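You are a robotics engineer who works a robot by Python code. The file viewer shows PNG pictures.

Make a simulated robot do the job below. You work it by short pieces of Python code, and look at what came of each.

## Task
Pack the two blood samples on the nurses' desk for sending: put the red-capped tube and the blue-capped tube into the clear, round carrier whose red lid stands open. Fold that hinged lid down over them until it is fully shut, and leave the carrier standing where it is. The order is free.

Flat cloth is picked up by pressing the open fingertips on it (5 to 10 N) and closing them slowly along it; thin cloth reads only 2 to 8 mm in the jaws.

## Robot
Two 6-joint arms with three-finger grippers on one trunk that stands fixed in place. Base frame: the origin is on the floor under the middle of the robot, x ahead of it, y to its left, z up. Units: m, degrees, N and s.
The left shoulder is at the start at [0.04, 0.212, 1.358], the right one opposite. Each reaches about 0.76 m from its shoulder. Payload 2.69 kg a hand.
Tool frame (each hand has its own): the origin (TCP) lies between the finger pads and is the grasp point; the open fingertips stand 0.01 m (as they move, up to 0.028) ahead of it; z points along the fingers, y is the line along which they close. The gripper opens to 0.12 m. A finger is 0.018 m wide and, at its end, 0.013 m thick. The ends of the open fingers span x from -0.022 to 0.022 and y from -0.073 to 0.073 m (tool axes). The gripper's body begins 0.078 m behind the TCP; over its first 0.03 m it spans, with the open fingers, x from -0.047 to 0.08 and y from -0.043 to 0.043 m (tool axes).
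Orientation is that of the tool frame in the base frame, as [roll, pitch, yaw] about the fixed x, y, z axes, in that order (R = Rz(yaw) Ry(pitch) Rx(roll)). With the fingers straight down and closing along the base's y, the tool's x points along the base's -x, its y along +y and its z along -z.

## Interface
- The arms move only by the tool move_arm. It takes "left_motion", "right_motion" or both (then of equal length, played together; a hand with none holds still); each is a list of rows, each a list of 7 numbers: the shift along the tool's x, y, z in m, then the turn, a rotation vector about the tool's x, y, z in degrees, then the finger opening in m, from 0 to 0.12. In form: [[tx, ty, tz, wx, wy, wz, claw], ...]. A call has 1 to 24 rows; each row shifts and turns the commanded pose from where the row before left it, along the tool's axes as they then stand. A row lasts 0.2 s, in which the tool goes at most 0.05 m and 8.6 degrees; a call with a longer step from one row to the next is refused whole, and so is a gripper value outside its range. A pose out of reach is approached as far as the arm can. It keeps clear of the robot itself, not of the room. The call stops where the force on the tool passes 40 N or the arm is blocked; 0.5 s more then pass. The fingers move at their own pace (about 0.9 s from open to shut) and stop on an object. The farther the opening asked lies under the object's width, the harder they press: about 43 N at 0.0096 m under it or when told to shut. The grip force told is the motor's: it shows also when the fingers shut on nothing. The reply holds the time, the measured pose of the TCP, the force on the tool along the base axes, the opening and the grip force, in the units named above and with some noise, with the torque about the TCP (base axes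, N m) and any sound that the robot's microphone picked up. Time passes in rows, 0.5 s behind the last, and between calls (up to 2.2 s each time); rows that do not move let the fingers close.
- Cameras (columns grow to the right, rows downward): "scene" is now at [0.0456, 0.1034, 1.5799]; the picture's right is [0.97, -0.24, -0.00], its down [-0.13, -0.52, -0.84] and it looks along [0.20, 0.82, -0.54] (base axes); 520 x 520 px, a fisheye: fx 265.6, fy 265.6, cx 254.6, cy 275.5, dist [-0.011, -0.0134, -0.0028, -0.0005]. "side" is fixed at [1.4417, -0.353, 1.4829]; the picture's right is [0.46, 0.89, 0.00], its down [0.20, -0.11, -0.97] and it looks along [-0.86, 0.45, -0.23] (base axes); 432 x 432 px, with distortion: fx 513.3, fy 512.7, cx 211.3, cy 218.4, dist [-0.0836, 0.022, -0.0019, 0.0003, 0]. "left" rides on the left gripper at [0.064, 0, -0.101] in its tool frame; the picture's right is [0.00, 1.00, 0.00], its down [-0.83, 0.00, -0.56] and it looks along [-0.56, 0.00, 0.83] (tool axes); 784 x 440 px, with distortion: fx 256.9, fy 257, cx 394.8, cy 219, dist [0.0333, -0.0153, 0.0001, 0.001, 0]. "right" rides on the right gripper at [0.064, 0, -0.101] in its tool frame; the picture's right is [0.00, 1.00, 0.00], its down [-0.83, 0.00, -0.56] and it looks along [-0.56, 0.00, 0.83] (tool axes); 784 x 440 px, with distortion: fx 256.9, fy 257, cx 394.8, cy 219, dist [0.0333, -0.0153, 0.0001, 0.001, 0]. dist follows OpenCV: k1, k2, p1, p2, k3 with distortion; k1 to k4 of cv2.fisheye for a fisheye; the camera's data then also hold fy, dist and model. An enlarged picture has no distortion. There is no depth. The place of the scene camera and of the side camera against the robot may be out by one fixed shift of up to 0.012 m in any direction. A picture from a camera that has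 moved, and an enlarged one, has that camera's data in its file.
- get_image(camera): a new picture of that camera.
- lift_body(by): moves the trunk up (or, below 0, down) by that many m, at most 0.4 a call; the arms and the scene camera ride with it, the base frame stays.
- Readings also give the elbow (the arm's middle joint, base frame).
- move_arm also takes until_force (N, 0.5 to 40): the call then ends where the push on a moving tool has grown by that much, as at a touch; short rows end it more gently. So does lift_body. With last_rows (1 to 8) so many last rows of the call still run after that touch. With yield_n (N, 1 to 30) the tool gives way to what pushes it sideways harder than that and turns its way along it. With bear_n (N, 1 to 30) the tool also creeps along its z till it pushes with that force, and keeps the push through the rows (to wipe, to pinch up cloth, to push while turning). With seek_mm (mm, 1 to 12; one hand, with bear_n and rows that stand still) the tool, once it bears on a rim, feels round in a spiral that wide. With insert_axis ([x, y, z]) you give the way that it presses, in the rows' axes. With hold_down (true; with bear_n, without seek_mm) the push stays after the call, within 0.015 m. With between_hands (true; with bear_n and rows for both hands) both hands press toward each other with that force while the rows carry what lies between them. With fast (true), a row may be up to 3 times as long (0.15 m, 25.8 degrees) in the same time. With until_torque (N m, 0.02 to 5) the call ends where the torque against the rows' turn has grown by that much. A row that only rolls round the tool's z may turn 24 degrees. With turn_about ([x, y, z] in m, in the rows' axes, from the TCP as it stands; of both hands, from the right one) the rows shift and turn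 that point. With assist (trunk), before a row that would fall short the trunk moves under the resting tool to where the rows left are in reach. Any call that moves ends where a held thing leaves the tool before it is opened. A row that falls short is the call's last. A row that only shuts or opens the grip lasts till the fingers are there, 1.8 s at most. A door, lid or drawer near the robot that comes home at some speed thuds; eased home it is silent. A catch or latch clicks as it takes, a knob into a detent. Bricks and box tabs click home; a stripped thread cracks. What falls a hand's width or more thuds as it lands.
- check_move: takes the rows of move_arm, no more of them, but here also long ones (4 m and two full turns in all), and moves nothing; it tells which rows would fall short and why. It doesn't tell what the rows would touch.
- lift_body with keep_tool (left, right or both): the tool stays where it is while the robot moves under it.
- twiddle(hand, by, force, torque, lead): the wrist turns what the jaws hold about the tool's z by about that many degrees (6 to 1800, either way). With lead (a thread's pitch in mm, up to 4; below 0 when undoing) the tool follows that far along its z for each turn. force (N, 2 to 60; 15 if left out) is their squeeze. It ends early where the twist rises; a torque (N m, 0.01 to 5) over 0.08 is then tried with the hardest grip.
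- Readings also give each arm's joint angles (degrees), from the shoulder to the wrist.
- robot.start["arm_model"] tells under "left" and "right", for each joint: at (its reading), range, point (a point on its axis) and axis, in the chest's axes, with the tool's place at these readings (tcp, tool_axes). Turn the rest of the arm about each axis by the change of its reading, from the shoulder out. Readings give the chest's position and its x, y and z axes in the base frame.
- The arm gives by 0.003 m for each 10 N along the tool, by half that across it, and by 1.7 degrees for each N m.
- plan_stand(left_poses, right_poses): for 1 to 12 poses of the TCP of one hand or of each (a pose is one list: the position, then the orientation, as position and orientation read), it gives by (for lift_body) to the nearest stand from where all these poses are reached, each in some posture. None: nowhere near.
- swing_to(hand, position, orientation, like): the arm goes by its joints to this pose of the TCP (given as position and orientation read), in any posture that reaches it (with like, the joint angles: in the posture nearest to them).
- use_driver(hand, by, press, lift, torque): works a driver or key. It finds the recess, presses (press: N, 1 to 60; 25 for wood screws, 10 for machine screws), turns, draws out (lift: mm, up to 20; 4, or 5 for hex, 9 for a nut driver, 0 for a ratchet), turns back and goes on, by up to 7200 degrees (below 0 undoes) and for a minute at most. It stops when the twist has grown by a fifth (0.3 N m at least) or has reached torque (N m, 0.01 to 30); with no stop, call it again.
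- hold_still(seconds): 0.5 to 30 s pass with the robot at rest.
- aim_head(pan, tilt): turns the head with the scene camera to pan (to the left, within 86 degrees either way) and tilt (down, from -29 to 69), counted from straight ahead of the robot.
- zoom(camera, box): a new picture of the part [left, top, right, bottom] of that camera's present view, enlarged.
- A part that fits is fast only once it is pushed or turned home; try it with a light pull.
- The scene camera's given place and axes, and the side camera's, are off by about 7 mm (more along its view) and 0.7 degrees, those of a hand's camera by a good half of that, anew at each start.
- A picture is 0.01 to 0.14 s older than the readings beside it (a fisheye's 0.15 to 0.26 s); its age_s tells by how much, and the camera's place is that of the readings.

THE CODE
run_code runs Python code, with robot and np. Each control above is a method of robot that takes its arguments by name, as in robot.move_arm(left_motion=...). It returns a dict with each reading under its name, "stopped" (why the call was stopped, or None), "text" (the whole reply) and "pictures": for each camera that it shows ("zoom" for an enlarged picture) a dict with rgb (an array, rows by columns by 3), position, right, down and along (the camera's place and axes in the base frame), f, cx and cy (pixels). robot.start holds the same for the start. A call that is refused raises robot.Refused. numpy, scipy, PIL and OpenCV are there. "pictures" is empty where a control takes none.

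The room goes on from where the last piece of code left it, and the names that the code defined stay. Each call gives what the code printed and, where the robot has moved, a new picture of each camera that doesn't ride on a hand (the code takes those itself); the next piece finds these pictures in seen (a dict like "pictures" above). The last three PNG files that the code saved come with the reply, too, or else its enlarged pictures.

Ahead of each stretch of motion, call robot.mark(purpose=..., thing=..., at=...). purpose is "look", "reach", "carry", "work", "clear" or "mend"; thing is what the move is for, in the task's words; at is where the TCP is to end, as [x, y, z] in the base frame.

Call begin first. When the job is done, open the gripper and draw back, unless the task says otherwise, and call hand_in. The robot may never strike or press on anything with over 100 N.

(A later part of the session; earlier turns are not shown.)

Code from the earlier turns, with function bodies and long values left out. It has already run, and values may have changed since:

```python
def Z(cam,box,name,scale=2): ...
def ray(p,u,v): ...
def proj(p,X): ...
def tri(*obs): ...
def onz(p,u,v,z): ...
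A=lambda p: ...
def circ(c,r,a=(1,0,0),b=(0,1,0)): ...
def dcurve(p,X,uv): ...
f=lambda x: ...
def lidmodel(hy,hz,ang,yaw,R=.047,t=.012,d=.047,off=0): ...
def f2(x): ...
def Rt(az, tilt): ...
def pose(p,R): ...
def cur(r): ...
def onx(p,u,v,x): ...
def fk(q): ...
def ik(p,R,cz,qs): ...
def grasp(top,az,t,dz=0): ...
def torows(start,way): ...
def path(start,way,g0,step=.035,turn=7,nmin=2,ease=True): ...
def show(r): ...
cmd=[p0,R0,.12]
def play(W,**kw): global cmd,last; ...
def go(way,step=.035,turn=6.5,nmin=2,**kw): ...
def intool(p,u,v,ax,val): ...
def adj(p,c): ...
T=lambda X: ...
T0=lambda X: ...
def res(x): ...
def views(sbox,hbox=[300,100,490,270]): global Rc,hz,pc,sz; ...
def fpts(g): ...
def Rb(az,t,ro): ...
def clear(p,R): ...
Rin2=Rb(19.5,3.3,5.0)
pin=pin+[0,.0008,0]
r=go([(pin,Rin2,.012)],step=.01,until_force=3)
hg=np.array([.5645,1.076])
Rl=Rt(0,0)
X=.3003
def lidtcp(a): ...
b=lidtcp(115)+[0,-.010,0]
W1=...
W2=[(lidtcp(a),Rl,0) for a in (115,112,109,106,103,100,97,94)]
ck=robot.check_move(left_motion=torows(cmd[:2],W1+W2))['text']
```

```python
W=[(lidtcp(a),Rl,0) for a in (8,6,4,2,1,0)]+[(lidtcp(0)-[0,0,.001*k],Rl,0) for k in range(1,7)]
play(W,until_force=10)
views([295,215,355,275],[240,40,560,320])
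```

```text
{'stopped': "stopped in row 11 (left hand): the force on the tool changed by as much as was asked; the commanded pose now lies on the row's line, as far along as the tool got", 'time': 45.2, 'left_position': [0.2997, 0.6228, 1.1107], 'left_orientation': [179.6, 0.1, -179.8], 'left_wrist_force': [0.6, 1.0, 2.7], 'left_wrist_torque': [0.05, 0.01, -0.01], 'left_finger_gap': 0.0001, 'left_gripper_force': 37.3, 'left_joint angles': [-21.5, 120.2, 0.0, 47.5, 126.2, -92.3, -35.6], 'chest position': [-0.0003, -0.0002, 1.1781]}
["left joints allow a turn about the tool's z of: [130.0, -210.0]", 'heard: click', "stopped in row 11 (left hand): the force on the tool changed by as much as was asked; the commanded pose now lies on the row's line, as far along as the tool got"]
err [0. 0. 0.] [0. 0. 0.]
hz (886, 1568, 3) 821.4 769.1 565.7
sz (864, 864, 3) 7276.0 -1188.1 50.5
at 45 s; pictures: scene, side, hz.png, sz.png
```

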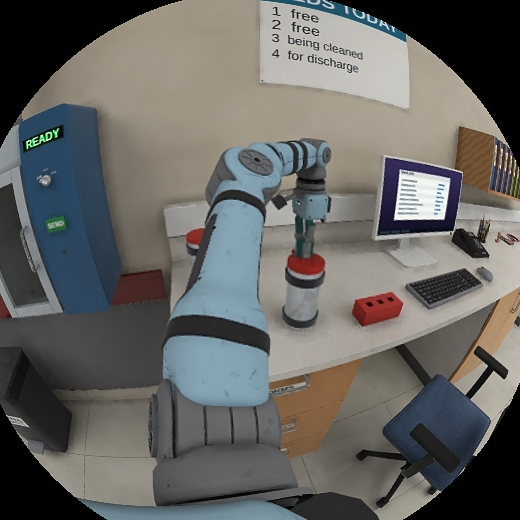

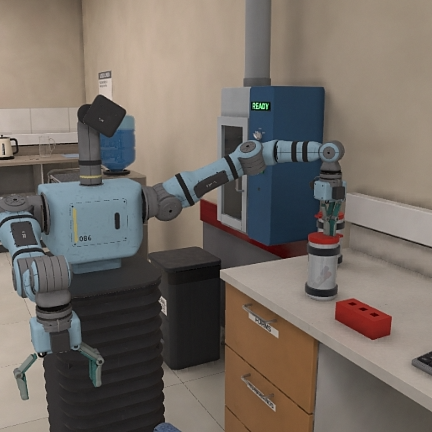

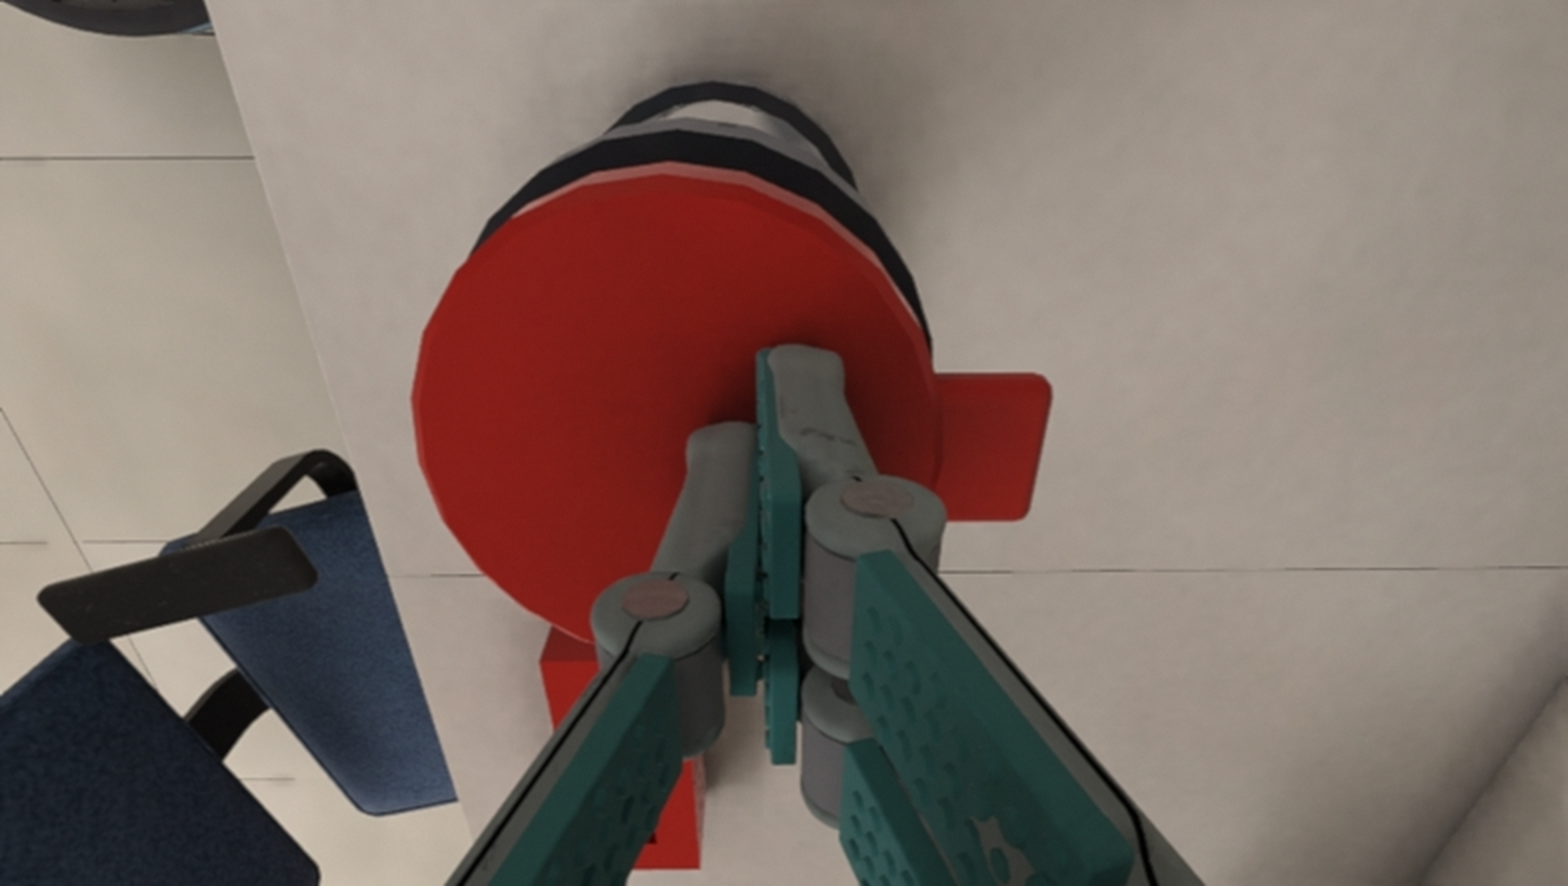

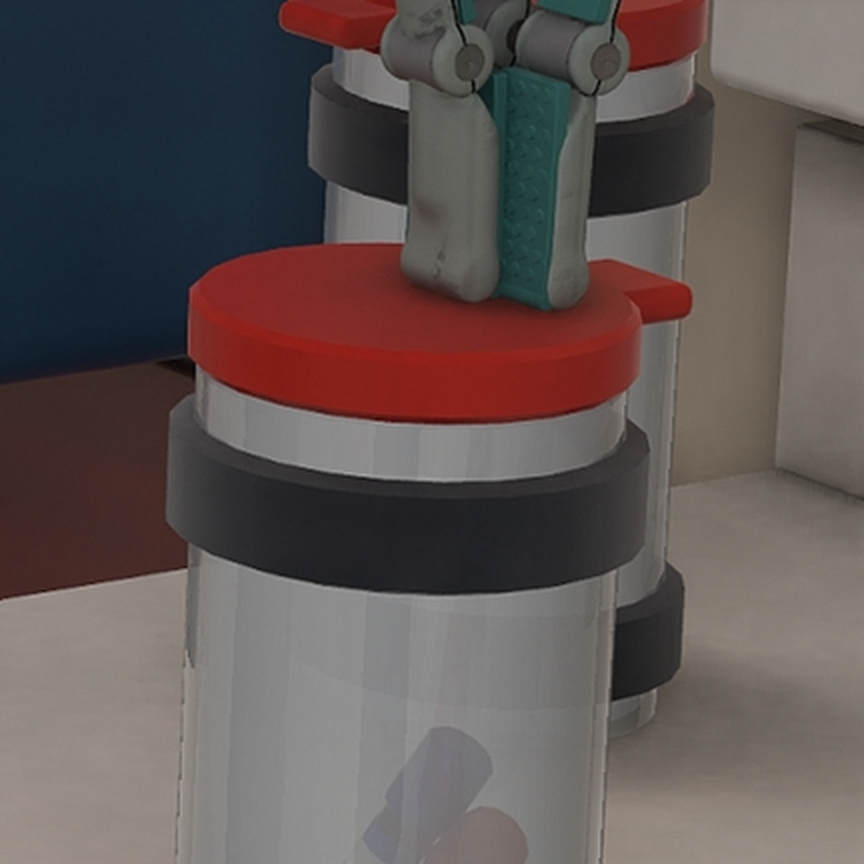

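```python
end=np.array([.31,.53,1.22])
robot.mark(purpose='clear',thing='red lid',at=end.tolist())
go([(cmd[0]+[0,0,.025],Rl,0),(end,Rl,.12)],step=.028)
Z('side',[295,215,355,275],'e1');Z('side',[270,203,400,345],'e2');Z('scene',[265,240,345,335],'e3');
```

```text
{'stopped': None, 'time': 47.2, 'left_position': [0.3102, 0.5302, 1.2218], 'left_orientation': [-179.6, -0.2, 179.9], 'left_wrist_force': [0.5, -0.2, 0.0], 'left_wrist_torque': [0.01, -0.01, 0.01], 'left_finger_gap': 0.1195, 'left_gripper_force': 0.1, 'left_joint angles': [-11.9, 134.5, 0.0, 56.3, 134.6, -102.4, -23.9], 'chest position': [-0.0, -0.0003, 1.1781]}
["left joints allow a turn about the tool's z of: [140.0, -190.0]"]
err [0.0002 0.0002 0.0018] [-0.4  0.2 -0.1]
e1 (864, 864, 3) 7276.0 -1188.1 50.5
e2 (864, 864, 3) 3068.4 -316.9 92.5
e3 (1040, 1040, 3) 2752.6 -31.9 385.9
at 47 s; pictures: scene, side, e1.png, e2.png, e3.png
```

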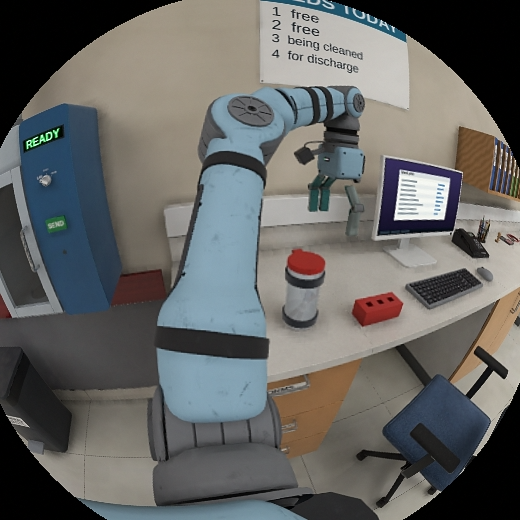

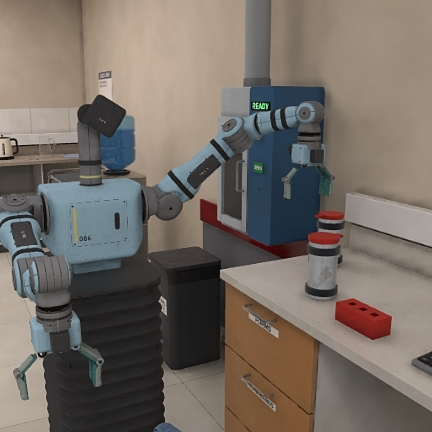

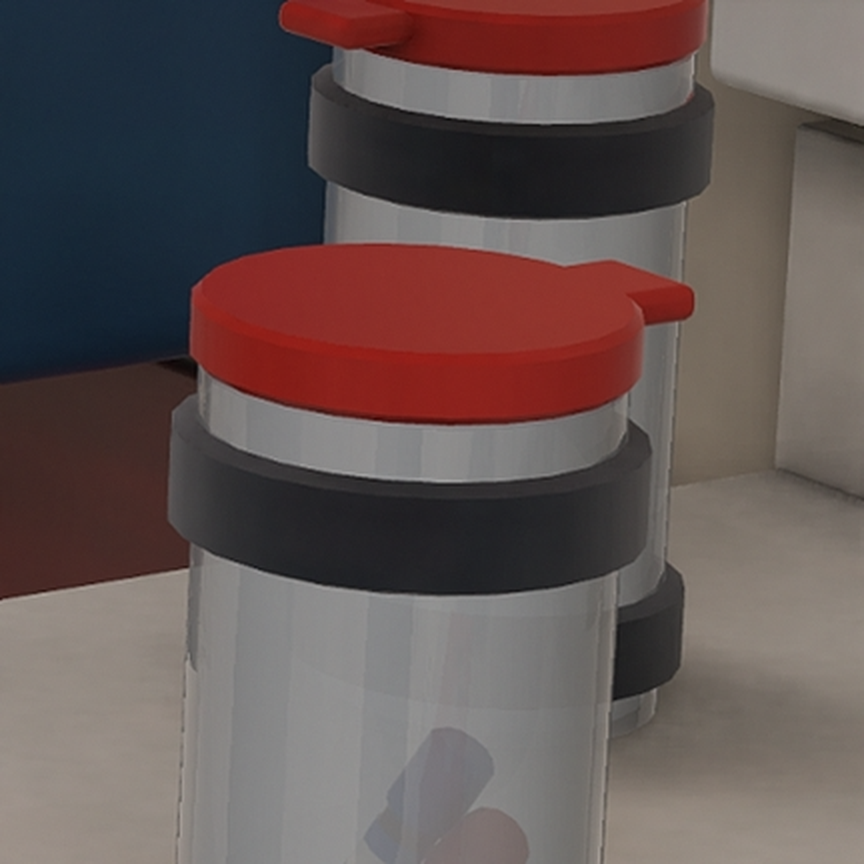

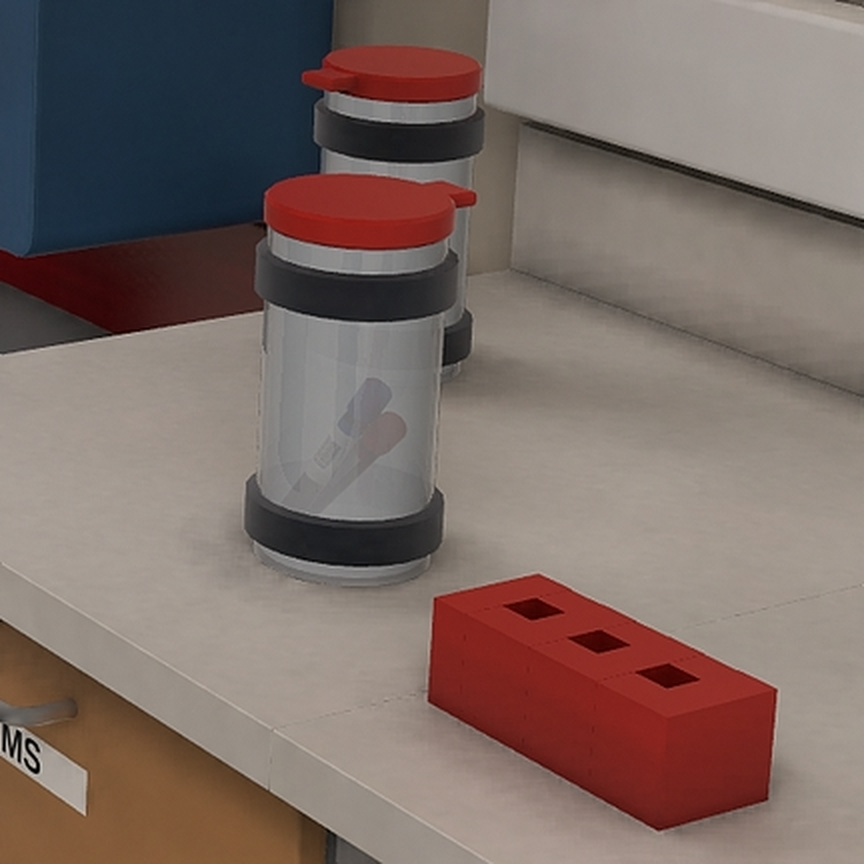

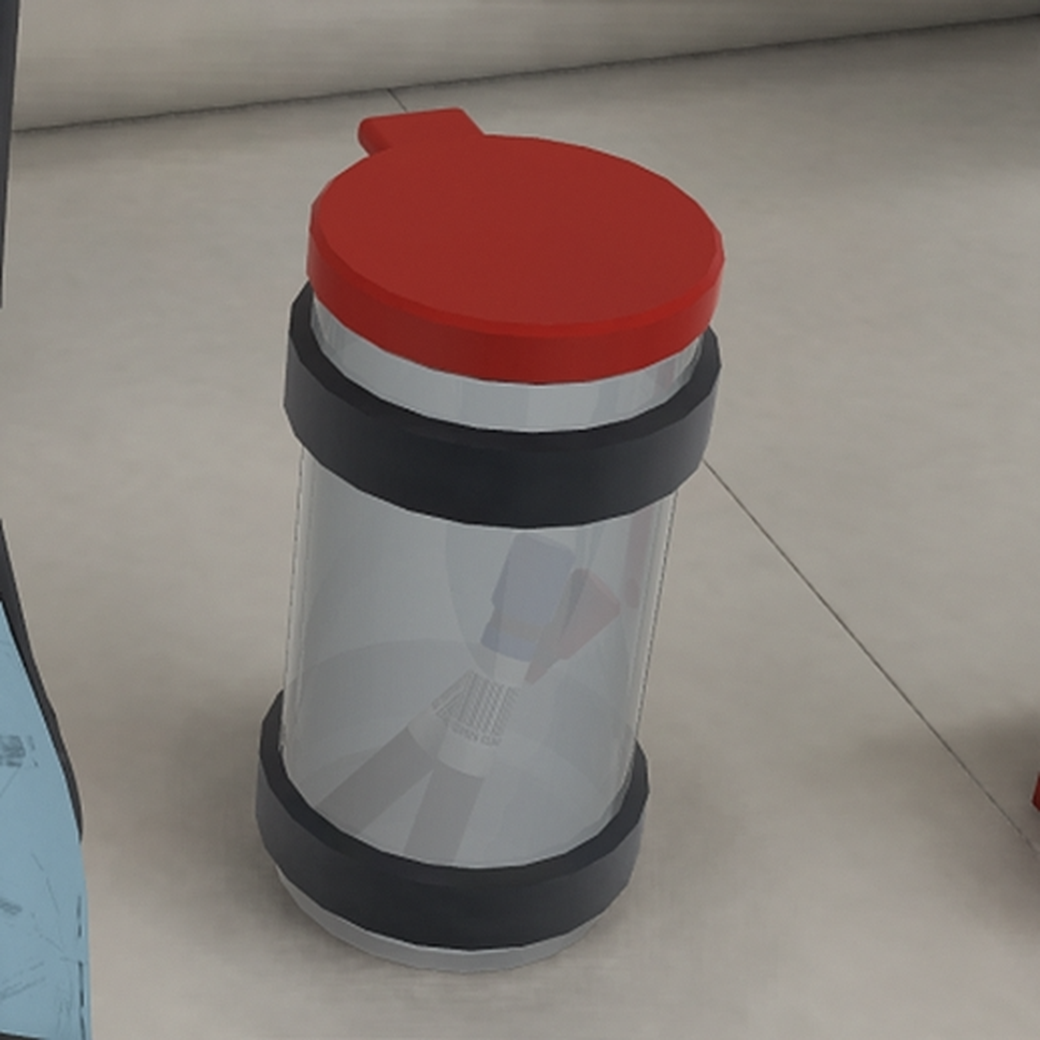

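Request:
hand_in()

```text
Handed in.
```

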